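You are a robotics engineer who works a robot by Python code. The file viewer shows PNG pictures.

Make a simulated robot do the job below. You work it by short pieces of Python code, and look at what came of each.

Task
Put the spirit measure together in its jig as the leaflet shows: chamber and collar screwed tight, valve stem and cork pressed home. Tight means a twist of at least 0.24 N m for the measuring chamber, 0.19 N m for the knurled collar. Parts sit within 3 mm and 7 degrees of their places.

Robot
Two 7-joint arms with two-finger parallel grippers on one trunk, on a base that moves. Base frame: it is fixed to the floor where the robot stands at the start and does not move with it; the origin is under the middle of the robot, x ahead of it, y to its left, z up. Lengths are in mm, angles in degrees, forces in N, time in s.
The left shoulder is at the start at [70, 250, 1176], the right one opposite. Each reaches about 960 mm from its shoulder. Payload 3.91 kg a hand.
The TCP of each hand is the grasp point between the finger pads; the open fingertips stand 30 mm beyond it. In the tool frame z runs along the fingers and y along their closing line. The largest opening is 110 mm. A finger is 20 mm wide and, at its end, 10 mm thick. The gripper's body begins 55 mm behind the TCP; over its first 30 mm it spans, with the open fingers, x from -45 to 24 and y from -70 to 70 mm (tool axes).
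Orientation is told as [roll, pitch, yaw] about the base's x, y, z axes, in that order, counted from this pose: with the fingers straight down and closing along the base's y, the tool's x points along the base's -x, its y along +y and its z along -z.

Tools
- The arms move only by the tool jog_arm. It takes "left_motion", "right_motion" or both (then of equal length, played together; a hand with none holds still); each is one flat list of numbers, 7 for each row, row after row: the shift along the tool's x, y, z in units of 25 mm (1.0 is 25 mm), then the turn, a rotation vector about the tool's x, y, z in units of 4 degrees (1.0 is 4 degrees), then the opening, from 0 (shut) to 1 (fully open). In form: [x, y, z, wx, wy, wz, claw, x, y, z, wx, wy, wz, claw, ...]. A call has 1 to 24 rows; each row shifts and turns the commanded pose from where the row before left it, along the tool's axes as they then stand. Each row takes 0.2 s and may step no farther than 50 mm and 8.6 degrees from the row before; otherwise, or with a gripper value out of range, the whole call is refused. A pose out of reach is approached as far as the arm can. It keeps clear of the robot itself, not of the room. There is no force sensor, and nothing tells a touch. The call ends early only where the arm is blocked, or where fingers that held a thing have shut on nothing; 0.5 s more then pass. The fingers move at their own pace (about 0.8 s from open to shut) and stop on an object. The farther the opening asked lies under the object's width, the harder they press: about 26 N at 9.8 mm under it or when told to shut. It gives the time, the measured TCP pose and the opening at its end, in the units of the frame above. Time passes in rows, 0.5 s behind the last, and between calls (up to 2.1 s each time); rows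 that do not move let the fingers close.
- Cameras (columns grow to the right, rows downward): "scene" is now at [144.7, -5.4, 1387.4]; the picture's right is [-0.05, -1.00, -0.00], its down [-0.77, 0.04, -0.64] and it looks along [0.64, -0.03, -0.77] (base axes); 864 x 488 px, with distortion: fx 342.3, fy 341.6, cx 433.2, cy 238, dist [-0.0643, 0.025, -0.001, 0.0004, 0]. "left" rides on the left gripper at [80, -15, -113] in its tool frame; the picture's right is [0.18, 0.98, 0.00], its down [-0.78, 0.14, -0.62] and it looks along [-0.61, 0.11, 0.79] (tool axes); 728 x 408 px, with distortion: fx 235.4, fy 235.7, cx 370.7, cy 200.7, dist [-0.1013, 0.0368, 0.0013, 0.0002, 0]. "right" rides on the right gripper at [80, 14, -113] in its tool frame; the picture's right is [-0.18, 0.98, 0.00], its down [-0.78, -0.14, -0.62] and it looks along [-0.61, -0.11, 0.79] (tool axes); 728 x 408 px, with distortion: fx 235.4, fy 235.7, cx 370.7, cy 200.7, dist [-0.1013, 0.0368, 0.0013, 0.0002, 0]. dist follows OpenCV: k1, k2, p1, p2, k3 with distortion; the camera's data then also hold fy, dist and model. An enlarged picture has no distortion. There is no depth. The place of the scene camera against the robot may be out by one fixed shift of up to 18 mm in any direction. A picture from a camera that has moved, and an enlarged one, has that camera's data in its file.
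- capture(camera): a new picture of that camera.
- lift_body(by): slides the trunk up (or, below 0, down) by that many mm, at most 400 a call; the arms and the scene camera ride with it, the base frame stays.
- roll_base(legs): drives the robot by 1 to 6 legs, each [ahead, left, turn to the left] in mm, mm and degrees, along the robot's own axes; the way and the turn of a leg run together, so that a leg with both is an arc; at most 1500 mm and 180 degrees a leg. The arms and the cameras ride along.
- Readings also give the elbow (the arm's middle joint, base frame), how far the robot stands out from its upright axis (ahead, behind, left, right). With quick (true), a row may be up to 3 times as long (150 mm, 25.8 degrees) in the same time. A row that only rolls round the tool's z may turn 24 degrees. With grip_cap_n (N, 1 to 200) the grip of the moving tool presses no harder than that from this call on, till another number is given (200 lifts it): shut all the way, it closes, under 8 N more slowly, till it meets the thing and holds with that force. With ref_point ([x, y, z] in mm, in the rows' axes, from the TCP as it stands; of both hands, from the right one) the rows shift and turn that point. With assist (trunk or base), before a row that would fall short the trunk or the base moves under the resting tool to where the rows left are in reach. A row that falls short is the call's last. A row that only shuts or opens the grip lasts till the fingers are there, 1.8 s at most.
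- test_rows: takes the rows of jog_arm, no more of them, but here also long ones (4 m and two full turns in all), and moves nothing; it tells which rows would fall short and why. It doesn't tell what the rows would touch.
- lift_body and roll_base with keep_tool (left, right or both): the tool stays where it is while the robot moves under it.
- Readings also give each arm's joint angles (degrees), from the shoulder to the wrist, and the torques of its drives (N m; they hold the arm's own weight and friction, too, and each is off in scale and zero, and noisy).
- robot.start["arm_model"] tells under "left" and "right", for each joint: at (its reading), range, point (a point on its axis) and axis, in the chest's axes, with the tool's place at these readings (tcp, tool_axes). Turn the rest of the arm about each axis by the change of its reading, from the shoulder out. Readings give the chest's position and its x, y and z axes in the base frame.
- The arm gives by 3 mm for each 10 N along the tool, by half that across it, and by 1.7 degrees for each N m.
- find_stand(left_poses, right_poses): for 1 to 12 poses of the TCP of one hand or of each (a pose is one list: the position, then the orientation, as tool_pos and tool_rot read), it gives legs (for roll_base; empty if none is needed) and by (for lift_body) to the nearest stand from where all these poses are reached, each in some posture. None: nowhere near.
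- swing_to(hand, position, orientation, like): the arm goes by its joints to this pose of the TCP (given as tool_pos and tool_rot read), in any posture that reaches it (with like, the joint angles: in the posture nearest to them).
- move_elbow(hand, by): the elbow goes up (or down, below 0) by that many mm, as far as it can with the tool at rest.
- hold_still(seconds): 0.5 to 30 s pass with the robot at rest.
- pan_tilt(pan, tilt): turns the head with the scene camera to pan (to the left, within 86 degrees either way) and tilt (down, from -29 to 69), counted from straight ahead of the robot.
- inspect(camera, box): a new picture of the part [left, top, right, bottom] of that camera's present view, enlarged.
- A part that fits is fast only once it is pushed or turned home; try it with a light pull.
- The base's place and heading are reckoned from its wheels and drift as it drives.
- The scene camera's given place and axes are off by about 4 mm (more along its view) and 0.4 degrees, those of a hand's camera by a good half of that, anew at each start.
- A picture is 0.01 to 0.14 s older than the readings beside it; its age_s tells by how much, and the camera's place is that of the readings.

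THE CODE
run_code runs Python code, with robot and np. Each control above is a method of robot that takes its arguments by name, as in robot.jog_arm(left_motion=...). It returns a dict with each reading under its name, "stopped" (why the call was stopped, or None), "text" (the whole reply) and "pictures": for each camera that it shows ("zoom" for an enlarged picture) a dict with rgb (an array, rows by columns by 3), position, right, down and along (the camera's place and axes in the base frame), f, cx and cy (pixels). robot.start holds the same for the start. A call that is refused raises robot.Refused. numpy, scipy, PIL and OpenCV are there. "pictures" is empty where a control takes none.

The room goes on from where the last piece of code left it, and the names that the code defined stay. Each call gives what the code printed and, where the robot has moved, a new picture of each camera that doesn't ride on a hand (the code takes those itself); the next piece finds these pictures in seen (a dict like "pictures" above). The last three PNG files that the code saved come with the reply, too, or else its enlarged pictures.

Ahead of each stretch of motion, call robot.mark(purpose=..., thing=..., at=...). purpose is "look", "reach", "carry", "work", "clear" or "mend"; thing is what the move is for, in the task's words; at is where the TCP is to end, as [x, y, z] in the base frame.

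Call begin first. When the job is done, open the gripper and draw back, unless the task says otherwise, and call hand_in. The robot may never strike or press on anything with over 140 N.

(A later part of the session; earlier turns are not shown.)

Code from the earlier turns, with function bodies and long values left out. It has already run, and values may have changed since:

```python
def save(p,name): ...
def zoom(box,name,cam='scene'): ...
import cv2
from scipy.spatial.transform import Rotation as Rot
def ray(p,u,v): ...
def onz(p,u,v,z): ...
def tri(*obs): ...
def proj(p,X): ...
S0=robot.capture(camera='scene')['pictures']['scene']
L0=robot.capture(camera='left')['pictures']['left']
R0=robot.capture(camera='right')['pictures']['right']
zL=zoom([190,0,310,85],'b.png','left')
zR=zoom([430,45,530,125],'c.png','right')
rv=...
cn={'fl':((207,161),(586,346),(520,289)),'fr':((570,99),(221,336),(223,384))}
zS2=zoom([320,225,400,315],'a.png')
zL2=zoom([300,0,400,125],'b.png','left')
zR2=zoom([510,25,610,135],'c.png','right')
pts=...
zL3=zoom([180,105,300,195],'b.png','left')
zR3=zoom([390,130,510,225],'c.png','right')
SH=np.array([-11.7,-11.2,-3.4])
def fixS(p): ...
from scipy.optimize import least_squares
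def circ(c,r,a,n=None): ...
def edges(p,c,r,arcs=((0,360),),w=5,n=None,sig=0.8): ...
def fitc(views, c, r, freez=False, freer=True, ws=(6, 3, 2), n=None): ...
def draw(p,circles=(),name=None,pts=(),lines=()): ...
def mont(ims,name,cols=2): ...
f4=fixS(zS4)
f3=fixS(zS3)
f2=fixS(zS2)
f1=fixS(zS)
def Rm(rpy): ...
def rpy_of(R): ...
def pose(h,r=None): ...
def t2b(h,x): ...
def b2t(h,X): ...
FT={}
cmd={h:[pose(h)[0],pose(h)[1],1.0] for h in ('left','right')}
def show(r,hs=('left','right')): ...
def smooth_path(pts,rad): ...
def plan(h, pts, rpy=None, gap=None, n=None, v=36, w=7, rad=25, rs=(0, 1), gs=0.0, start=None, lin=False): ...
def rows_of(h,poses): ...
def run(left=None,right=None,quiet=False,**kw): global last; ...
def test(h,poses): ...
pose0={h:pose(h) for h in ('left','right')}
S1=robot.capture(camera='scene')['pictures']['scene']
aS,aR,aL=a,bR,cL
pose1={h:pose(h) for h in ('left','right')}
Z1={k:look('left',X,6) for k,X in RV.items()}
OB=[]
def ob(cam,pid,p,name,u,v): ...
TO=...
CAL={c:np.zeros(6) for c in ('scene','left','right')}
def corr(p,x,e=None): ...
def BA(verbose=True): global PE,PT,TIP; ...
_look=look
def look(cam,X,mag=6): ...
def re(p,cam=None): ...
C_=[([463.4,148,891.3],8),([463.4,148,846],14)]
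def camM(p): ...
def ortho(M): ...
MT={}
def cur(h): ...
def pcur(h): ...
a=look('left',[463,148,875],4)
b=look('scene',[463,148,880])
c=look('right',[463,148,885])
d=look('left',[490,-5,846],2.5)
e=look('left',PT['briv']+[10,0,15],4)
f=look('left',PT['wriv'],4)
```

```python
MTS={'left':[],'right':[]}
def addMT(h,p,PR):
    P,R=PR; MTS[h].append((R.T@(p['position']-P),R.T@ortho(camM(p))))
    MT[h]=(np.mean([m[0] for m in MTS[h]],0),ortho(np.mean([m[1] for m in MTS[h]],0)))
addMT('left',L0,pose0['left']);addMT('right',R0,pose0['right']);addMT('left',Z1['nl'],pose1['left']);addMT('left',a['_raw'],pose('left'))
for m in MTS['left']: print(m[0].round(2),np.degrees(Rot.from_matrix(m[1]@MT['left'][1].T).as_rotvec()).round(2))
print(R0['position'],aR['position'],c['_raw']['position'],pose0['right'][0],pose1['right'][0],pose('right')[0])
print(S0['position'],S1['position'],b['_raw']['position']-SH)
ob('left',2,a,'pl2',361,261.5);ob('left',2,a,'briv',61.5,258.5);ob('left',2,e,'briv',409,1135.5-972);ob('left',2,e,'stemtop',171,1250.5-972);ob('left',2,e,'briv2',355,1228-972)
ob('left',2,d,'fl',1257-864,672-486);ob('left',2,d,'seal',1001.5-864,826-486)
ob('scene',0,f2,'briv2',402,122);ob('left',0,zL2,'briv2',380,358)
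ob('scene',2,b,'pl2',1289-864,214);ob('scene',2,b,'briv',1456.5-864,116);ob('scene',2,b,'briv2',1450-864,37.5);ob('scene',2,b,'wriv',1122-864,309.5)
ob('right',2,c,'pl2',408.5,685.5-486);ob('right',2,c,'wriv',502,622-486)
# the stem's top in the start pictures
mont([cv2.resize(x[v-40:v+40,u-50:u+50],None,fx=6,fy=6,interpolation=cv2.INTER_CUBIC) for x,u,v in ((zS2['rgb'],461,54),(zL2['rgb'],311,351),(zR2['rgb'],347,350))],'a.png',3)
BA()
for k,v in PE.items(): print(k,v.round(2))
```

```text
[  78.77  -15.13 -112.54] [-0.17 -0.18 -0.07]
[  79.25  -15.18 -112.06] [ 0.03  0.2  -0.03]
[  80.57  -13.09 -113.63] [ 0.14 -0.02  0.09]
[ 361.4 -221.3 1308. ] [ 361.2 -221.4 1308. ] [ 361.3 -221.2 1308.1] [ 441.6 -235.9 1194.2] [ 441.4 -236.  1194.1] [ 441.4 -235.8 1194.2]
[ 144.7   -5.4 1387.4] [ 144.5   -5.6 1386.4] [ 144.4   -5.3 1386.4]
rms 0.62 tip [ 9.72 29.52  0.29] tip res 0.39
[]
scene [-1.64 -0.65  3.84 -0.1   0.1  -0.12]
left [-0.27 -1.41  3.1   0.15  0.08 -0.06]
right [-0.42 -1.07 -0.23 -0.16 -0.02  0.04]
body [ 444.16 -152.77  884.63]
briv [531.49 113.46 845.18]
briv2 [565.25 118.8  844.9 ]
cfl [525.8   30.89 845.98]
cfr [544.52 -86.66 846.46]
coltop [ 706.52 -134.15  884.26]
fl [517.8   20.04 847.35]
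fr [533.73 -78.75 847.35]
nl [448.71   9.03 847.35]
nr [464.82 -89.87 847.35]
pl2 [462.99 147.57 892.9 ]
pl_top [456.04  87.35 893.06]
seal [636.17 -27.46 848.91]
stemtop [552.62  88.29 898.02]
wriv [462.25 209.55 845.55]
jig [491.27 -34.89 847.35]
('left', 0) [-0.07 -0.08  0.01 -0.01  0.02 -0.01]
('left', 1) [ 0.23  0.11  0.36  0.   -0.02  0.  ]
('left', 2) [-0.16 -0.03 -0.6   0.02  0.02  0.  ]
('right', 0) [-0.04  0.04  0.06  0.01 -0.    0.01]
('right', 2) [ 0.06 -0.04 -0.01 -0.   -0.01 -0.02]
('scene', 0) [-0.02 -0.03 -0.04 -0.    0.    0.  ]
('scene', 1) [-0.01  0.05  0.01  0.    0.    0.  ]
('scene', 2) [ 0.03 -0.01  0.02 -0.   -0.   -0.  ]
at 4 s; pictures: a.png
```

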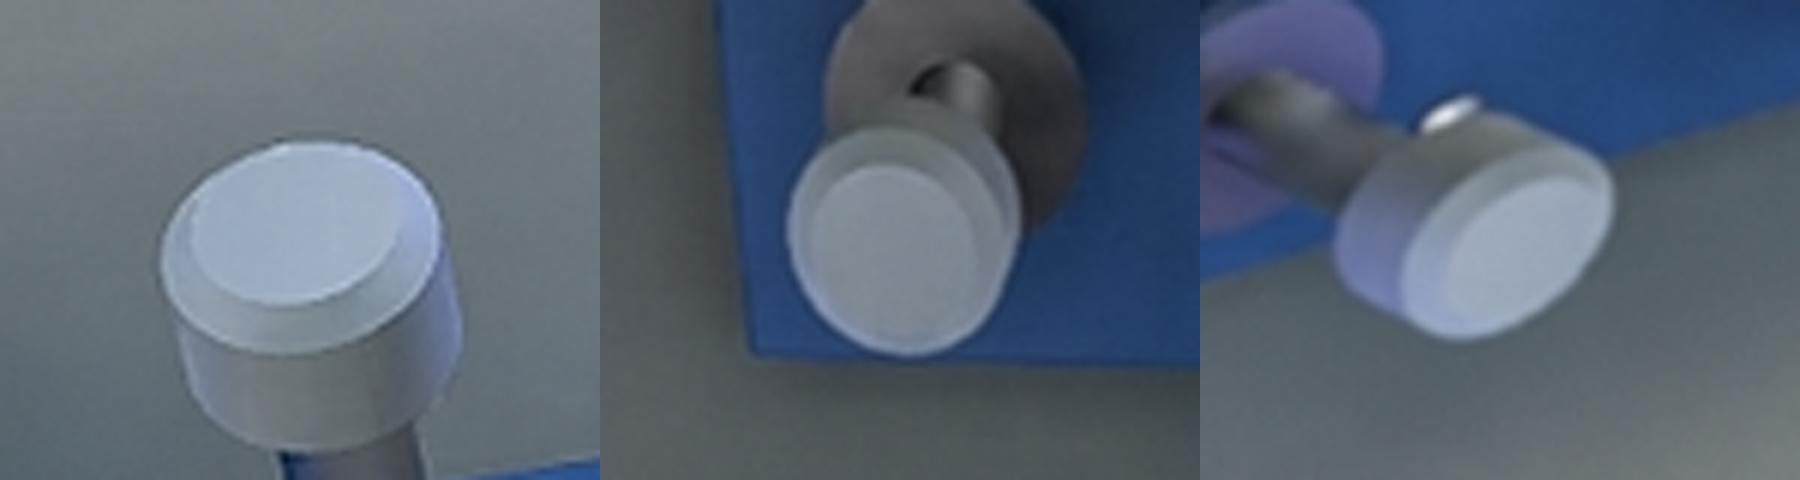

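```python
OB[:]=[o for o in OB if not(o[3]=='stemtop' and o[1]==0)]
ob('scene',0,f2,'stemtop',459.9,50.7);ob('left',0,zL2,'stemtop',309.4,353.1);ob('right',0,zR2,'stemtop',350.2,351.2)
NOM={'left':np.array([80,-15,-113.]),'right':np.array([80,14,-113.])}
def toolof(h,p):
    p=p.get('_raw',p); R=ortho(camM(p))@MT[h][1].T; n=len(MTS[h]); k=n/(n+8)
    return p['position']-R@(NOM[h]+np.clip(k*(MT[h][0]-NOM[h]),-.5,.5)),R
def cur(h): return toolof(h,robot.capture(camera=h)['pictures'][h])
TO+=[('left',a['_raw'],None,1,-22.7,241,218),('left',a['_raw'],None,1,22.7,514,264),('left',a['_raw'],None,-1,22.7,485,355)]
def recal(v=False):
    TO[:]=[(t[0],t[1],toolof(t[0],t[1]),*t[3:]) for t in TO]; BA(v)
recal(True); pcur('left')
_run=run
def run(left=None,right=None,**kw):
    r=_run(left,right,**kw)
    for h,p in (('left',left),('right',right)):
        if p:
            addMT(h,robot.capture(camera=h)['pictures'][h],pose(h))
            if not kw.get('quiet'): pcur(h)
    return r
a=re(a);b=re(b);c=re(c)
print('top',fitc([(a,((-70,140),)),(b,((-120,100),)),(c,((-30,170),))],PT['pl2'],8,True,ws=(3,2)))
print('bar',tri((a,175,105),(b,1456-864,242),(c,106,773-486)),tri((a,538,203),(b,1196-864,369),(c,438,553-486)))
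mont([draw(x,[(PT['pl2'],8),([*PT['pl2'][:2],839],14),([*PT['pl2'][:2],846],14)]) for x in (a,b,c)],'a.png')
```

```text
rms 0.52 tip [ 9.78 29.77  0.78] tip res 0.56
[]
scene [-2.51 -0.74  2.99 -0.03  0.15 -0.05]
left [-0.16 -0.15  2.74  0.14  0.04  0.01]
right [ 0.4  -1.39 -2.1  -0.29 -0.14  0.1 ]
body [ 444.14 -152.34  885.52]
briv [532.26 113.97 845.85]
briv2 [565.94 119.23 845.77]
cfl [526.39  31.3  846.67]
cfr [544.93 -86.41 847.16]
coltop [ 707.12 -134.23  884.93]
fl [518.36  20.44 848.05]
fr [534.14 -78.48 848.04]
nl [449.16   9.52 848.04]
nr [465.12 -89.46 848.04]
pl2 [463.74 148.28 893.47]
pl_top [456.59  87.9  893.73]
seal [636.61 -27.24 849.84]
stemtop [553.41  88.87 899.55]
wriv [463.16 210.29 845.96]
jig [491.69 -34.49 848.04]
left now [462.79 149.45 934.7 ] [ 0.26 -0.12 34.71] err [-0.61  1.45  2.7 ]
top (array([463.42, 148.07, 894.19]), 8.12, 0.13)
bar (array([484.5, 110.8, 842.7]), [0.4, 0.4, 0.2]) (array([441.8, 184.8, 844.8]), [0.6, 0.4, 0.3])
at 4 s; pictures: a.png
```

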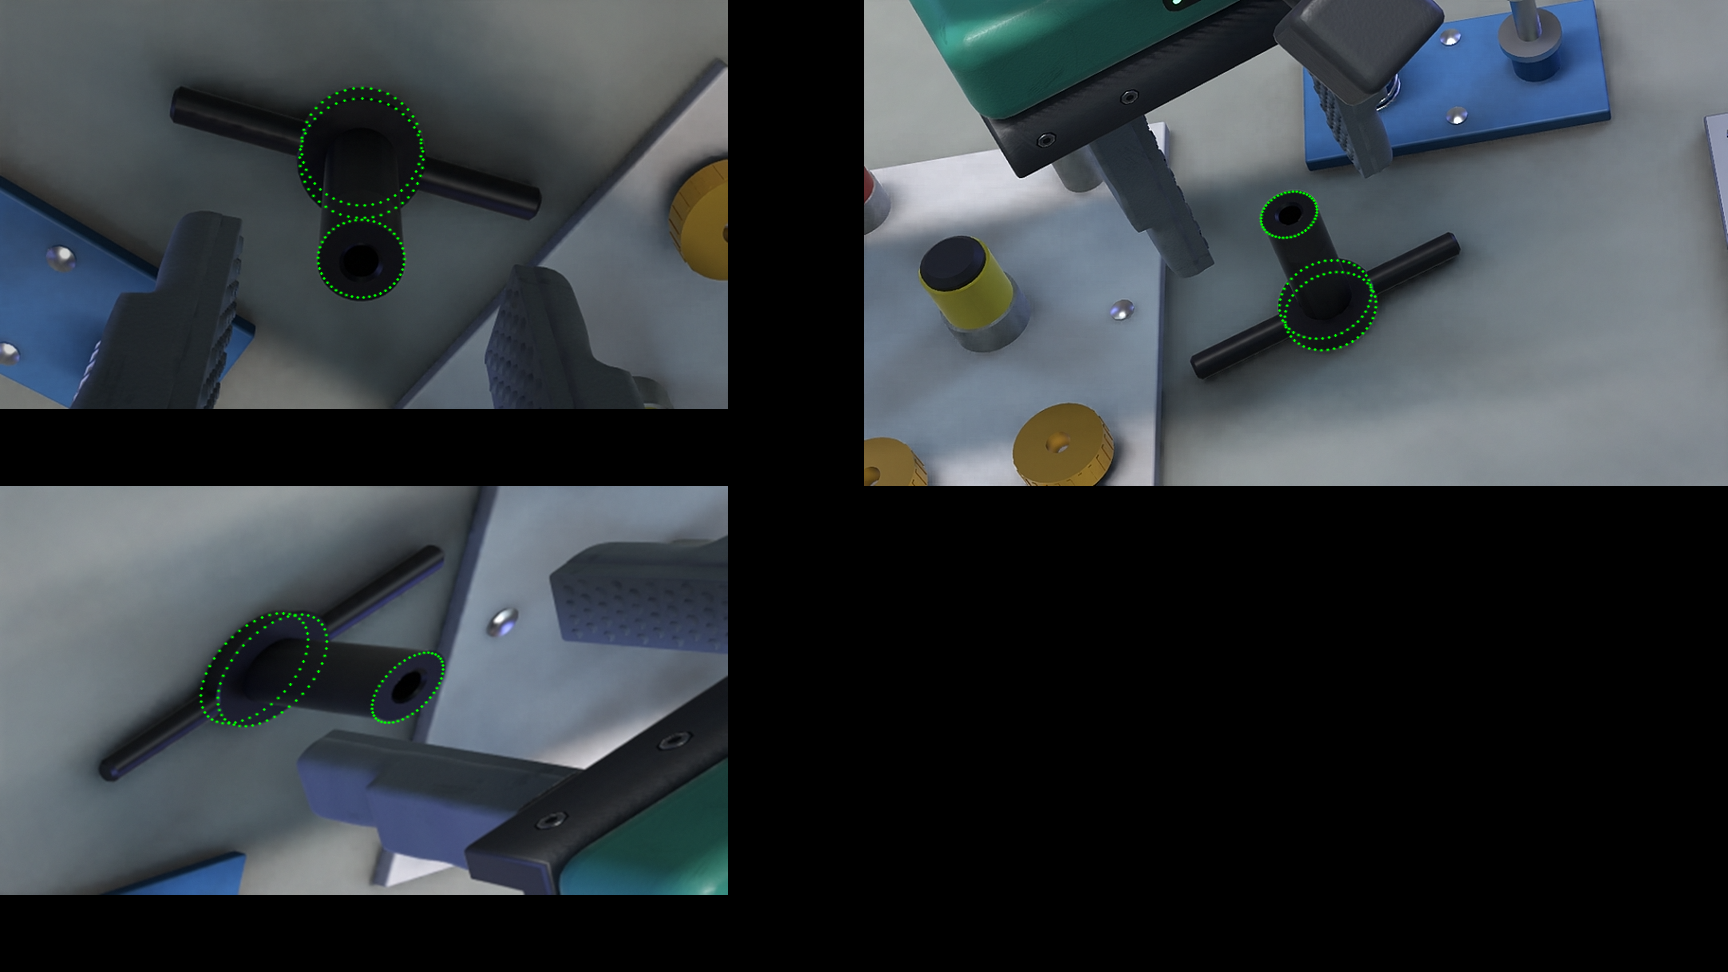

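```python
def grip(h,gap,start=None,n=1):
    P,R,g=start or cmd[h]; return [(P,R,gap/110)]*n
robot.mark(purpose='reach',thing='plunger with push bar',at=[463.4,148,902])
p1=plan('left',[463.8,147.3,901],[-0.2,0.1,35.2],v=14)
r=run(left=p1+grip('left',0,p1[-1]))
a=look('left',[463,148,875],4);b=look('scene',[463,148,880]);c=look('right',[463,148,885])
C_=[([463.4,148,894],8),([463.4,148,847],14)]
mont([draw(x,C_) for x in (a,b,c)],'a.png')
```

```text
t 5.6 stopped None chest [3.2, -0.4, 1173.8]
left [463.6, 148.1, 901.0] [-0.4, 0.0, 35.3] gap 15.1 q [77.1, 43.1, -88.6, 121.8, -102.3, 88.3, -65.9] tau [24.35, 1.47, 8.32, 3.0, -0.17, 0.05, 0.02] el [367.4, 508.9, 1107.8]
left err [-0.2  0.8  0. ] [-0.11 -0.2   0.1 ]
left now [463.89 149.68 901.68] [-0.28 -0.09 35.26] err [0.09 2.38 0.68]
at 6 s; pictures: scene, a.png
```

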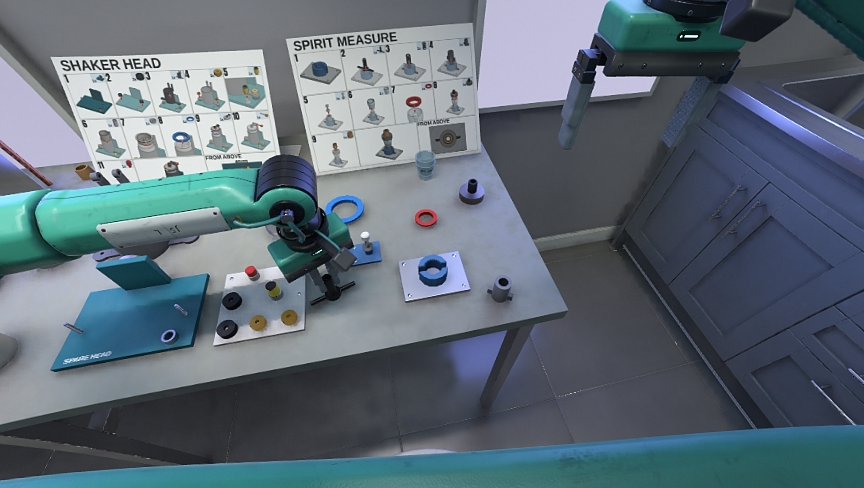

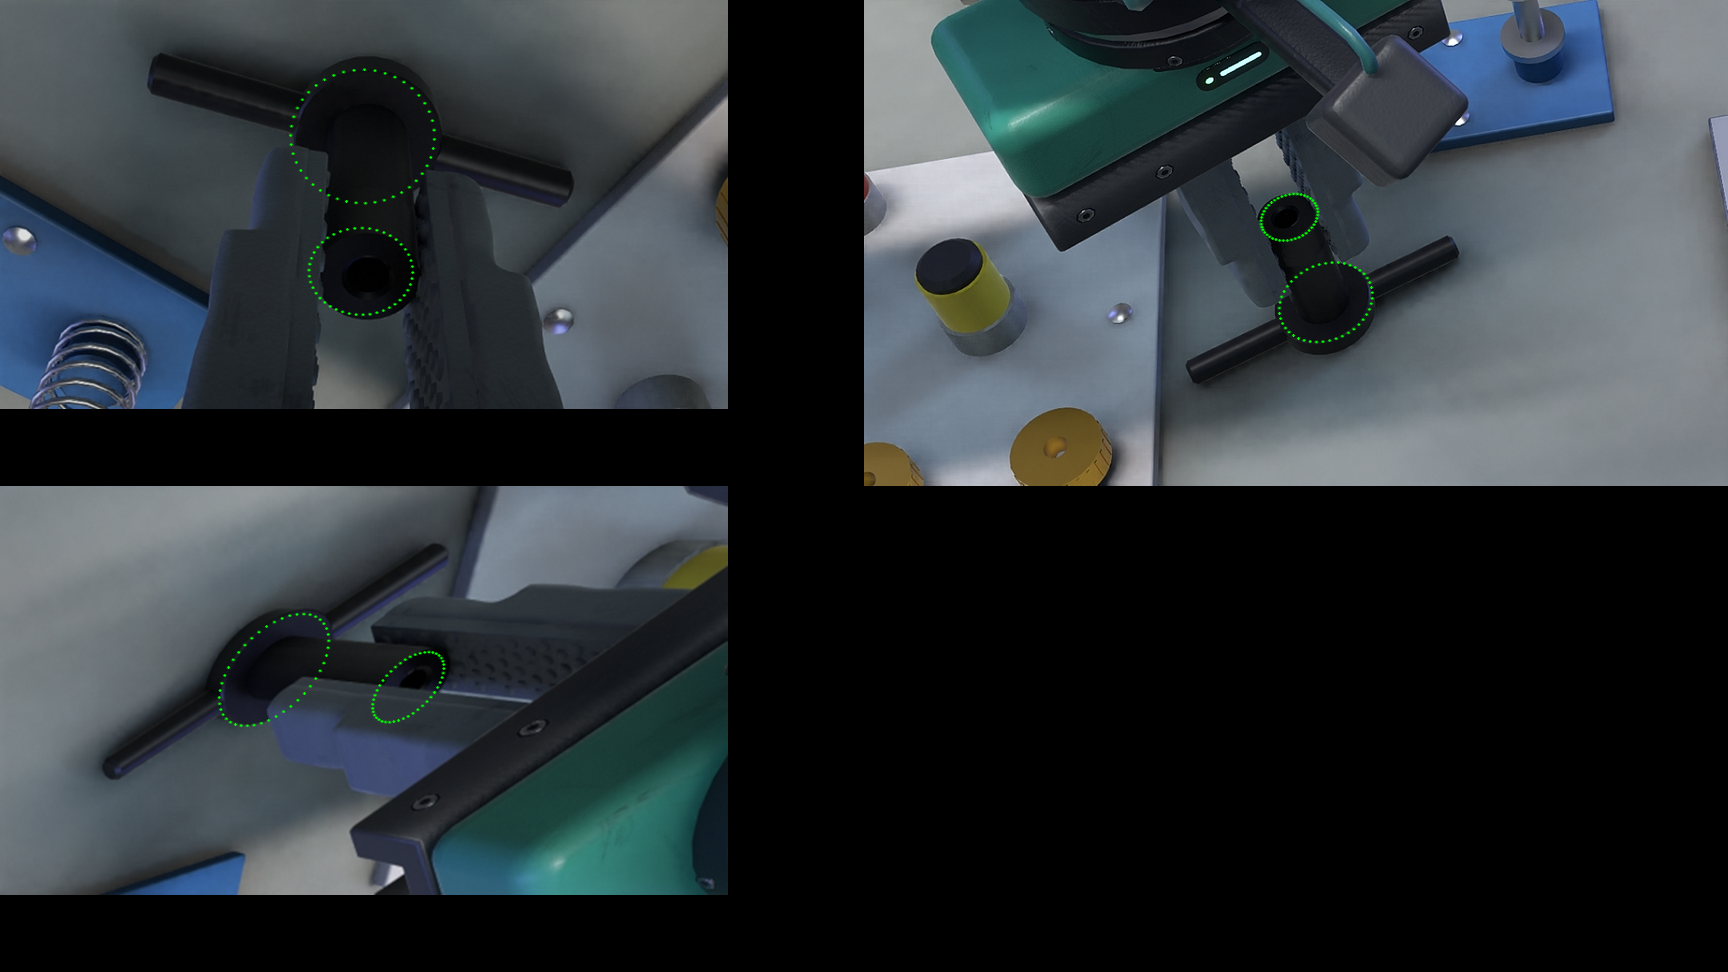

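```python
zCork=look('scene',[837,830,855],6); save(zCork,'b.png')
ob('left',3,a,'wriv',558.5,320.5);ob('left',3,a,'briv',19.5,240.5)
J=np.array([491.7,-34.5])
robot.mark(purpose='carry',thing='plunger with push bar',at=[491.7,-34.5,942])
r=run(left=plan('left',[[464,146,952],[491.7,-35.5,952],[491.7,-35.5,941]],[-0.2,0.1,14.5],v=30,rad=35,rs=(0.1,0.9)))
def three(h,X,C_=(),mag=3,name='a.png',pts=(),lines=()):
    o='right' if h=='left' else 'left'
    v=[look(h,X,mag),look('scene',X),look(o,X)]
    mont([draw(x,C_,pts=pts,lines=lines) for x in v],name); return v
P,R=cur('left')
a,b,c=three('left',[*J,880],[([*J,874],16.5),(P+R@[0,0,62],14)])
```

```text
t 8.3 stopped None chest [6.1, -0.6, 1175.1]
left [491.3, -36.3, 941.3] [-0.3, 0.0, 14.6] gap 15.0 q [82.2, 15.2, -87.8, 103.9, -97.5, 91.6, -77.0] tau [27.47, 0.17, 9.44, 2.01, -0.21, -0.11, -0.04] el [454.6, 333.0, 1122.8]
left err [-0.4 -0.8  0.3] [-0.07 -0.12  0.1 ]
left now [491.7  -34.72 942.38] [-0.21  0.07 14.63] err [-0.    0.78  1.38]
at 8 s; pictures: scene, b.png, a.png
```

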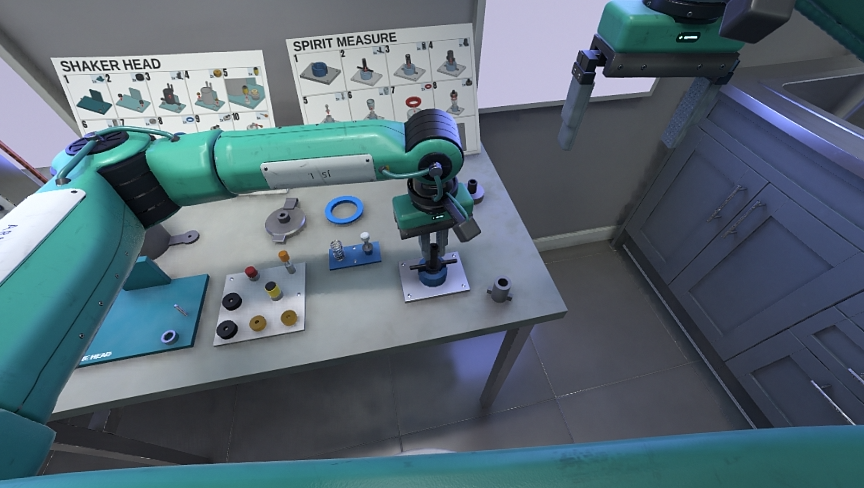

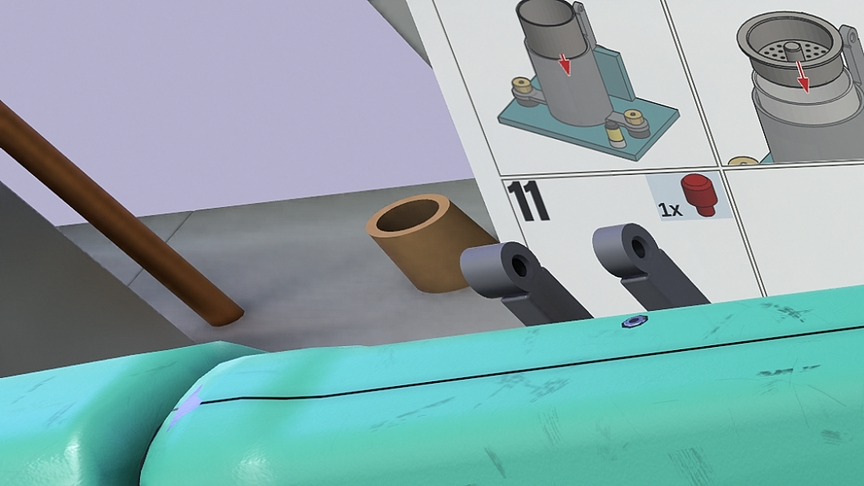

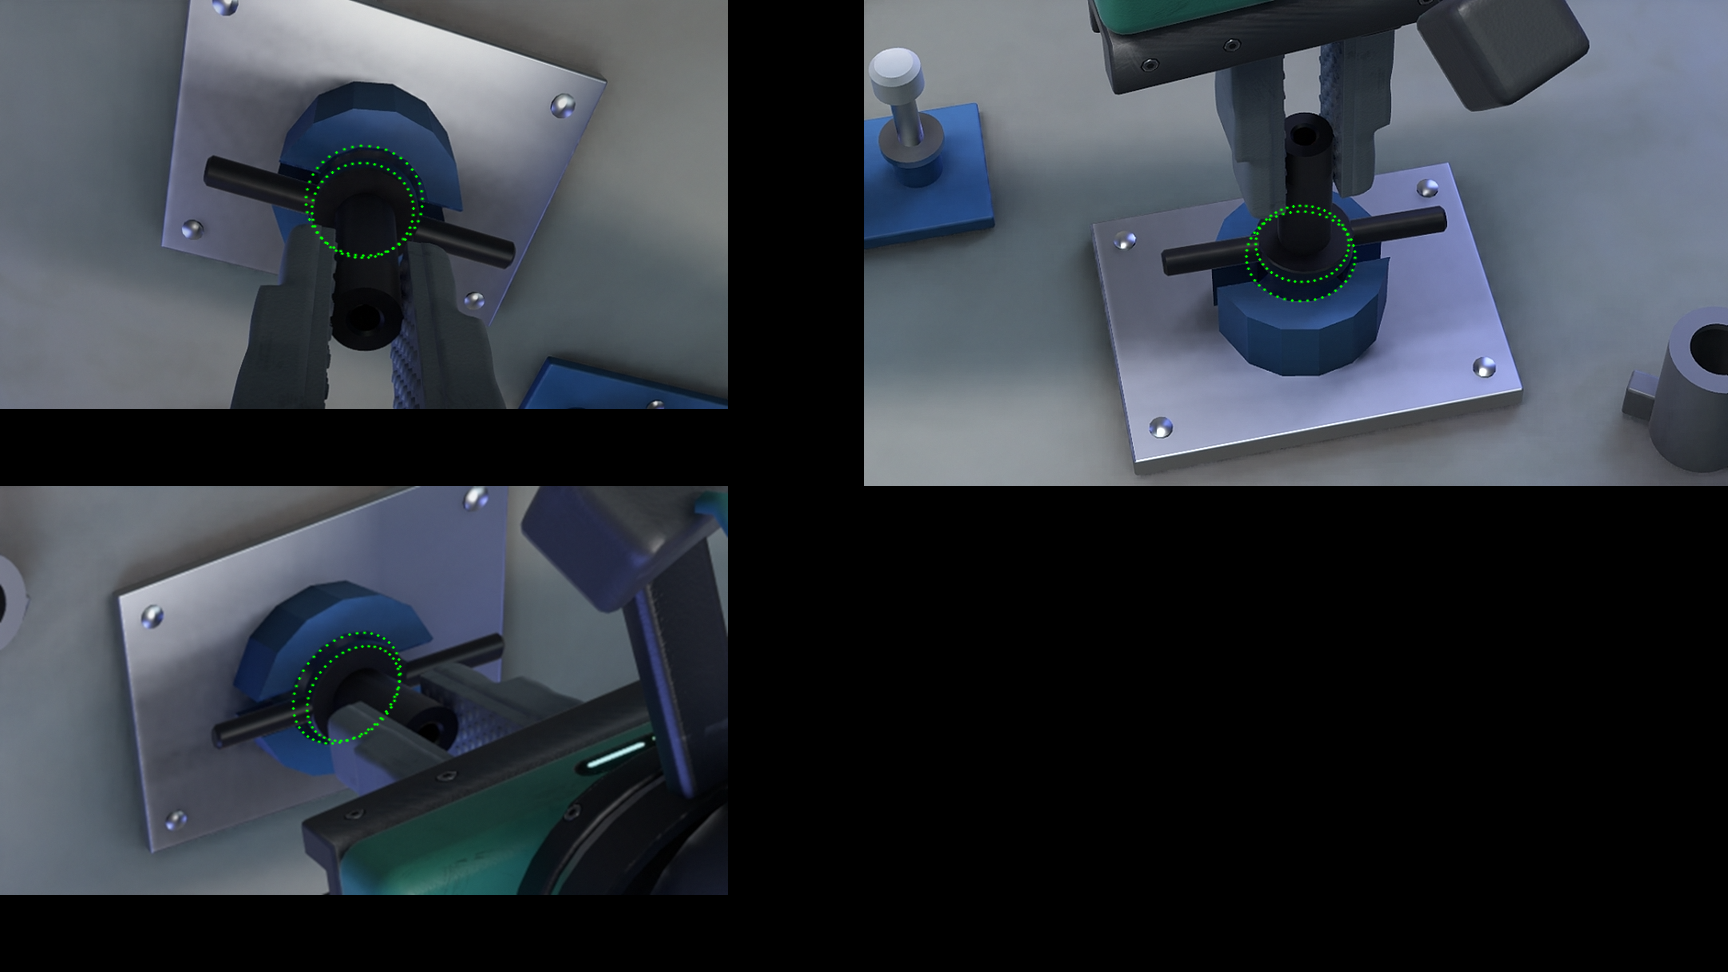

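```python
ob('left',4,a,'nl',562.5,105.5);ob('left',4,a,'fr',192.5,229.5);ob('left',4,a,'fl',474,301)
for k,q in {'nl':(1161,427.5),'nr':(1484,367),'fl':(1124.5,240),'fr':(1427.5,187.5)}.items(): ob('scene',4,b,k,q[0]-864,q[1])
for k,q in {'nl':(476,498),'nr':(152,616.5),'fr':(176,819.5)}.items(): ob('right',4,c,k,q[0],q[1]-486)
recal(); print(PE['left',4].round(2),PE['left',3].round(2))
def rp(p,pid): 
    q=dict(p);q.update(p['_raw']); return corr(q,CAL[p['_cam']],PE[p['_cam'],pid])
a,b,c=rp(a,4),rp(b,4),rp(c,4)
A_,e1=tri((a,208,170),(b,1444-864,219),(c,217,736-486));B_,e2=tri((a,512,255),(b,1165-864,262.5),(c,500,644-486))
print(A_,e1,B_,e2,(A_+B_)/2,np.degrees(np.arctan2(*(B_-A_)[1::-1])),np.degrees(np.arctan2(*(PT['nl']+PT['fl']-PT['nr']-PT['fr'])[1::-1])))
print('top',tri((a,365.5,319.5),(b,1304-864,134)))
```

```text
rms 0.5 tip [ 9.78 29.77  0.82] tip res 0.55
[]
scene [-2.39 -1.09  3.51 -0.05  0.15 -0.08]
left [-0.32 -0.35  2.58  0.18  0.   -0.05]
right [ 0.35 -1.41 -2.14 -0.3  -0.12  0.09]
jig [491.41 -34.64 848.99]
[-0.06 -0.39 -0.13 -0.03  0.01 -0.  ] [ 0.11 -0.08  0.06 -0.01 -0.01 -0.  ]
[495.6 -77.9 884.6] [0.4, 0.4, 0.1] [483.1   5.9 885.8] [0.4, 0.2, 0.3] [489.35 -36.   885.2 ] 98.48395261113332 99.14012475070764
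top (array([490. , -35.5, 935.4]), [0.1, 0.1])
at 8 s; pictures: none, as the robot has not moved
```

```python
J=np.array([491.4,-34.6])
robot.mark(purpose='carry',thing='plunger with push bar',at=[493.3,-34.5,908])
r=run(left=plan('left',[[493.3,-34.6,937],[493.3,-34.6,908]],[-0.2,0.1,15],v=9,rad=3))
a,b,c=three('left',[*J,880],[([*J,902.5],8)])
```

```text
t 9.6 stopped None chest [5.6, -0.8, 1175.2]
left [494.5, -34.5, 909.8] [-0.2, 0.0, 14.9] gap 15.0 q [79.8, 15.3, -89.8, 102.9, -100.3, 89.5, -77.3] tau [26.46, 0.84, 7.7, 2.25, -0.24, 0.17, -0.08] el [456.7, 337.7, 1106.0]
left err [1.2 0.1 1.8] [ 0.03 -0.1  -0.1 ]
left now [493.27 -34.06 908.73] [-2.300e-01  1.000e-02  1.501e+01] err [-0.03  0.54  0.73]
at 10 s; pictures: scene, a.png
```

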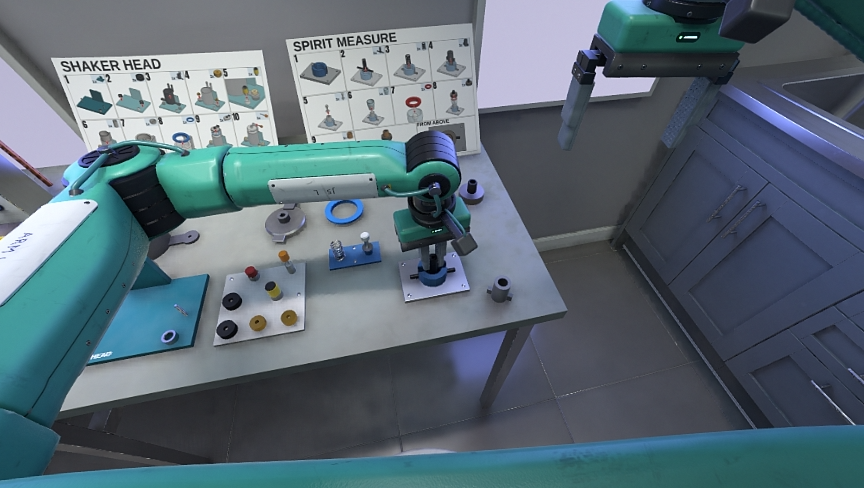

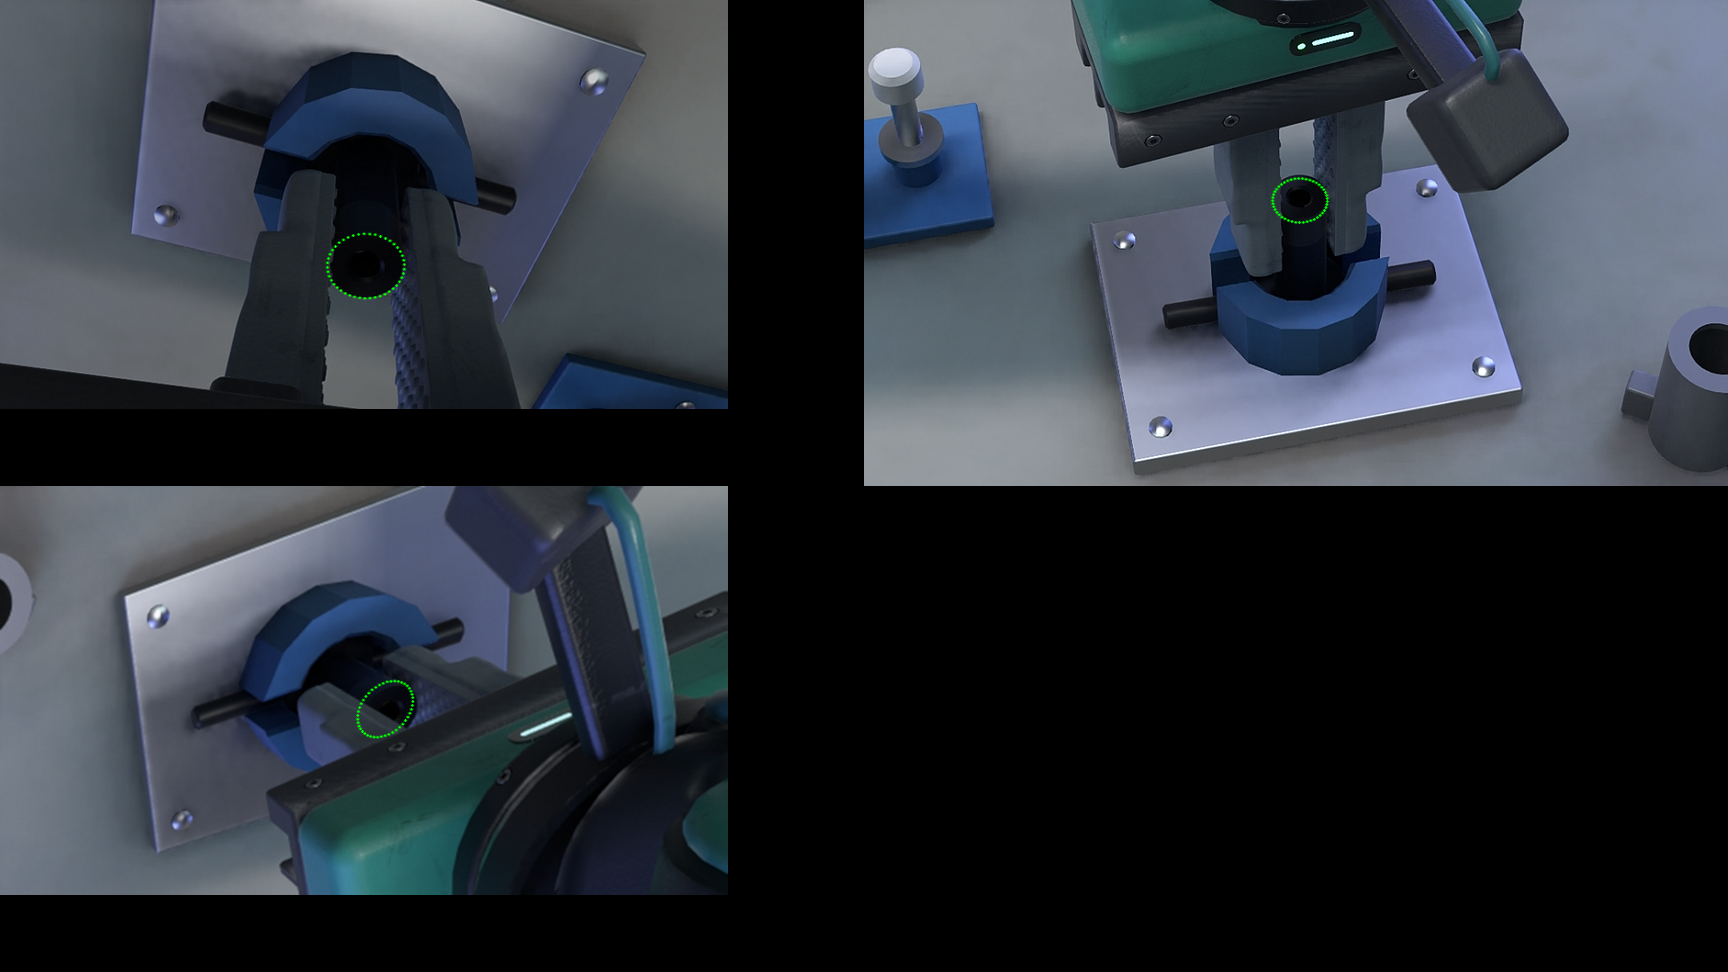

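```python
ob('left',5,a,'nl',594,81.5);ob('left',5,a,'fr',166,216)
g2=corr(f2,CAL['scene']);gL2=corr(zL2,CAL['left']);gR2=corr(zR2,CAL['right'])
SP,e=tri((g2,306,104),(gL2,437,349),(gR2,453,305));print(SP,e)
robot.mark(purpose='clear',thing='plunger with push bar',at=[493,-34,950])
r=run(left=grip('left',42),quiet=True)
robot.mark(purpose='reach',thing='spring',at=[SP[0],SP[1],930])
r=run(left=plan('left',[[493.3,-34.6,958],[SP[0],SP[1],958],[SP[0]+1,SP[1]-0.5,929]],[-0.1,0.1,20],v=32,rad=28,rs=(0.2,0.9)))
a,b,c=three('left',SP-[0,0,15],[(SP,10)],mag=4)
save(look('scene',[*J,880]),'b.png')
```

```text
[545.1 144.  884.3] [0.3, 0.8, 0.7]
t 12.7 stopped None chest [4.9, -0.6, 1176.5]
left [547.4, 143.2, 930.1] [-0.1, 0.1, 19.8] gap 42.1 q [81.4, 38.4, -87.3, 107.6, -97.4, 89.3, -91.1] tau [26.79, 1.64, 9.24, 1.84, -0.25, -0.14, -0.12] el [391.9, 482.7, 1124.5]
left err [ 1.3 -0.3  1.1] [-0.  -0.  -0.2]
left now [548.67 143.25 931.48] [-0.07  0.03 19.76] err [ 2.57 -0.25  2.48]
at 13 s; pictures: scene, a.png, b.png
```

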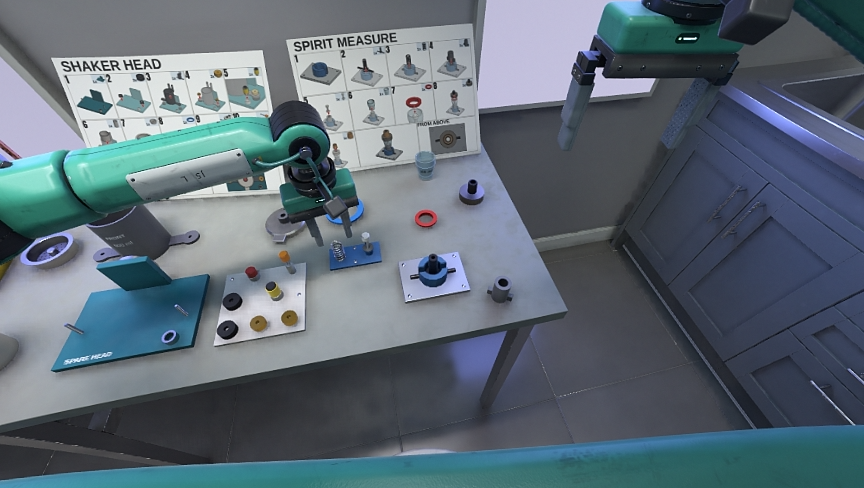

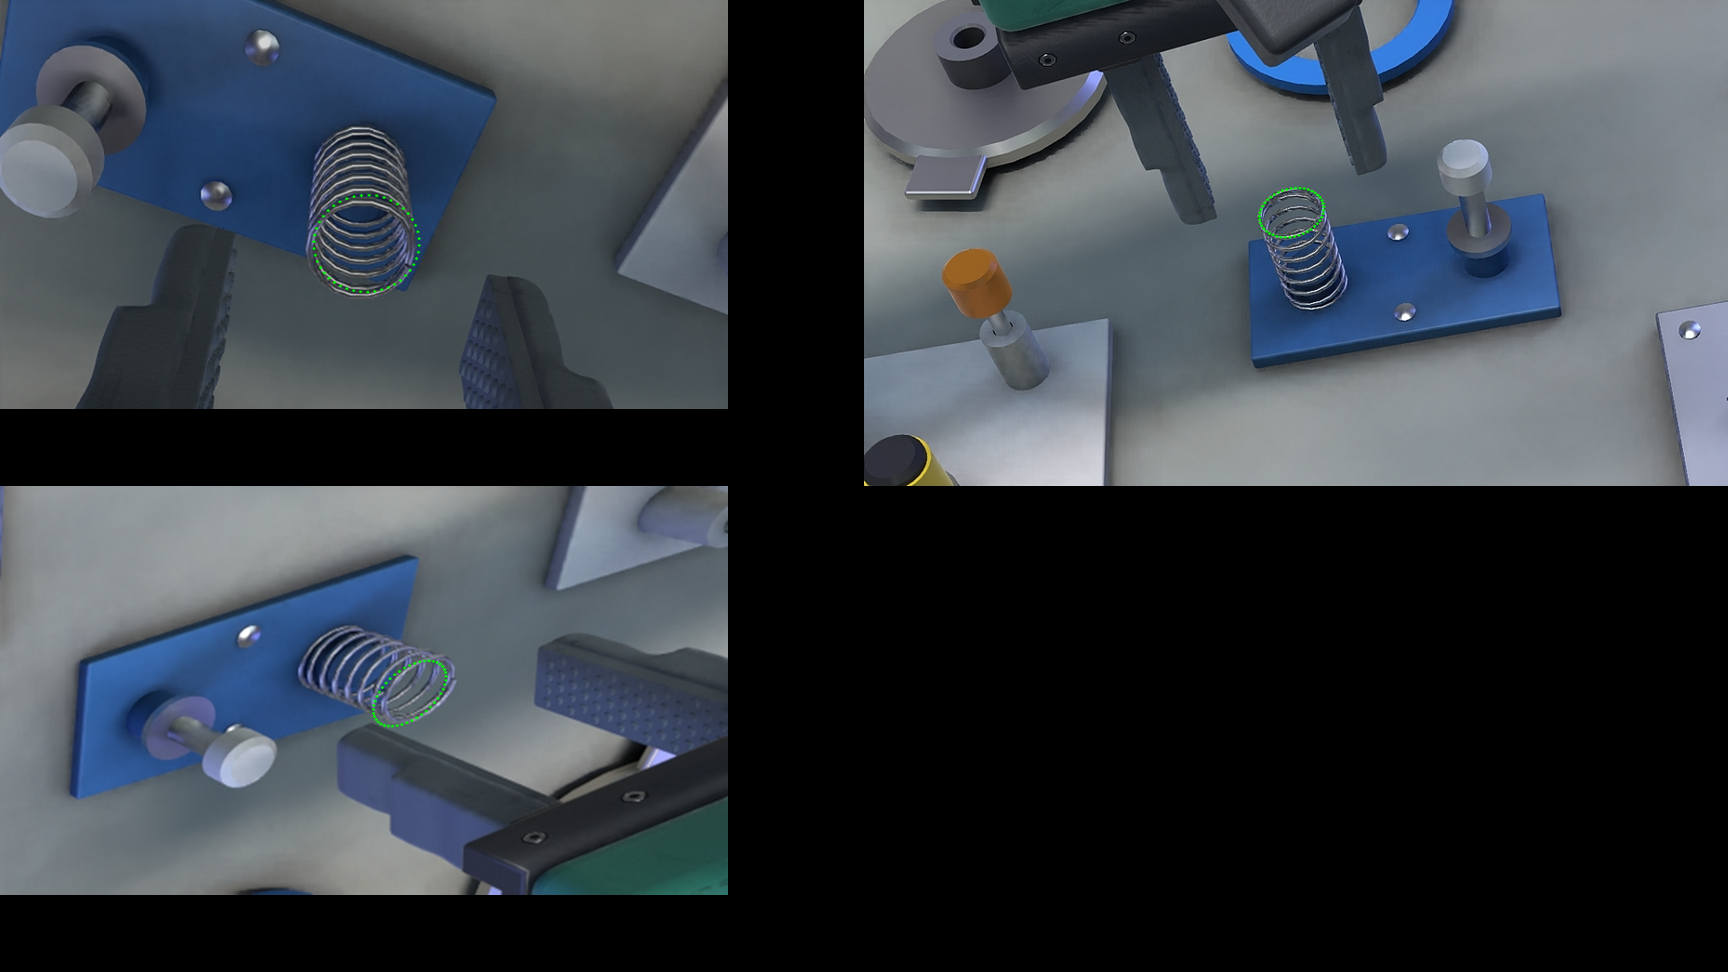

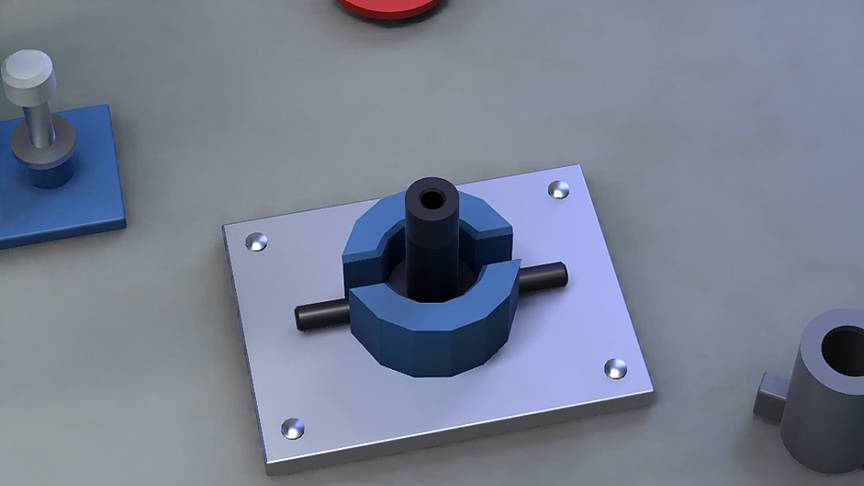

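```python
ob('left',6,a,'briv',262,48);ob('left',6,a,'briv2',215.5,196);ob('left',6,a,'stemtop',41,174)
ob('scene',6,b,'briv',1404.5-864,312);ob('scene',6,b,'briv2',1397.5-864,232.5);ob('right',6,c,'briv',248.5,636-486)
recal(True); 
for k,v in PE.items(): 
    if k[0]=='left':print(k,v.round(2))
a,b,c=rp(a,6),rp(b,6),rp(c,6)
SP,e=tri((a,363,248),(b,430,213),(c,416,204));print(SP,e)
d=rp(look('left',PT['stemtop']-[0,0,25],5),6); ST=PT['stemtop'].copy()
C_=[(SP,10.4),([*SP[:2],847.5],10.4),(ST,6),(ST-[0,0,2],8),(ST-[0,0,12],8),(ST-[0,0,38],10),(ST-[0,0,42],10),([*ST[:2],846.5],7)]
mont([draw(x,C_) for x in (a,b,c,d)],'a.png')
```

```text
rms 0.52 tip [ 9.78 29.76  0.8 ] tip res 0.61
[]
scene [-2.81 -0.33  3.47 -0.    0.21  0.01]
left [-0.3  -0.46  2.62  0.15 -0.04  0.03]
right [ 0.67 -1.3  -2.12 -0.26 -0.23  0.12]
body [ 443.88 -152.44  885.68]
briv [532.12 113.36 846.27]
briv2 [566.32 118.66 845.55]
cfl [526.12  30.82 847.12]
cfr [544.53 -86.72 847.61]
coltop [ 706.45 -134.7   885.39]
fl [518.12  20.01 848.55]
fr [533.73 -78.75 848.54]
nl [448.98   9.18 848.54]
nr [464.77 -89.66 848.54]
pl2 [463.65 147.65 893.91]
pl_top [456.47  87.46 894.1 ]
seal [636.16 -27.76 850.32]
stemtop [553.04  88.27 899.97]
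wriv [463.12 209.54 846.56]
jig [491.4  -34.8  848.54]
('left', 0) [-0.09  0.05  0.    0.01  0.01 -0.02]
('left', 1) [ 0.19  0.13  0.38  0.01 -0.03 -0.01]
('left', 2) [-0.09 -0.08 -0.33  0.02  0.02  0.01]
('left', 3) [ 0.2  -0.14  0.03 -0.01 -0.02 -0.  ]
('left', 4) [-0.16 -0.57 -0.21 -0.04  0.02 -0.  ]
('left', 5) [ 0.32  0.05  0.28 -0.   -0.02 -0.  ]
('left', 6) [-1.26  0.43 -0.11  0.02  0.04 -0.01]
[544.7 143.4 884.5] [0.7, 0.7, 0.1]
at 13 s; pictures: a.png
```

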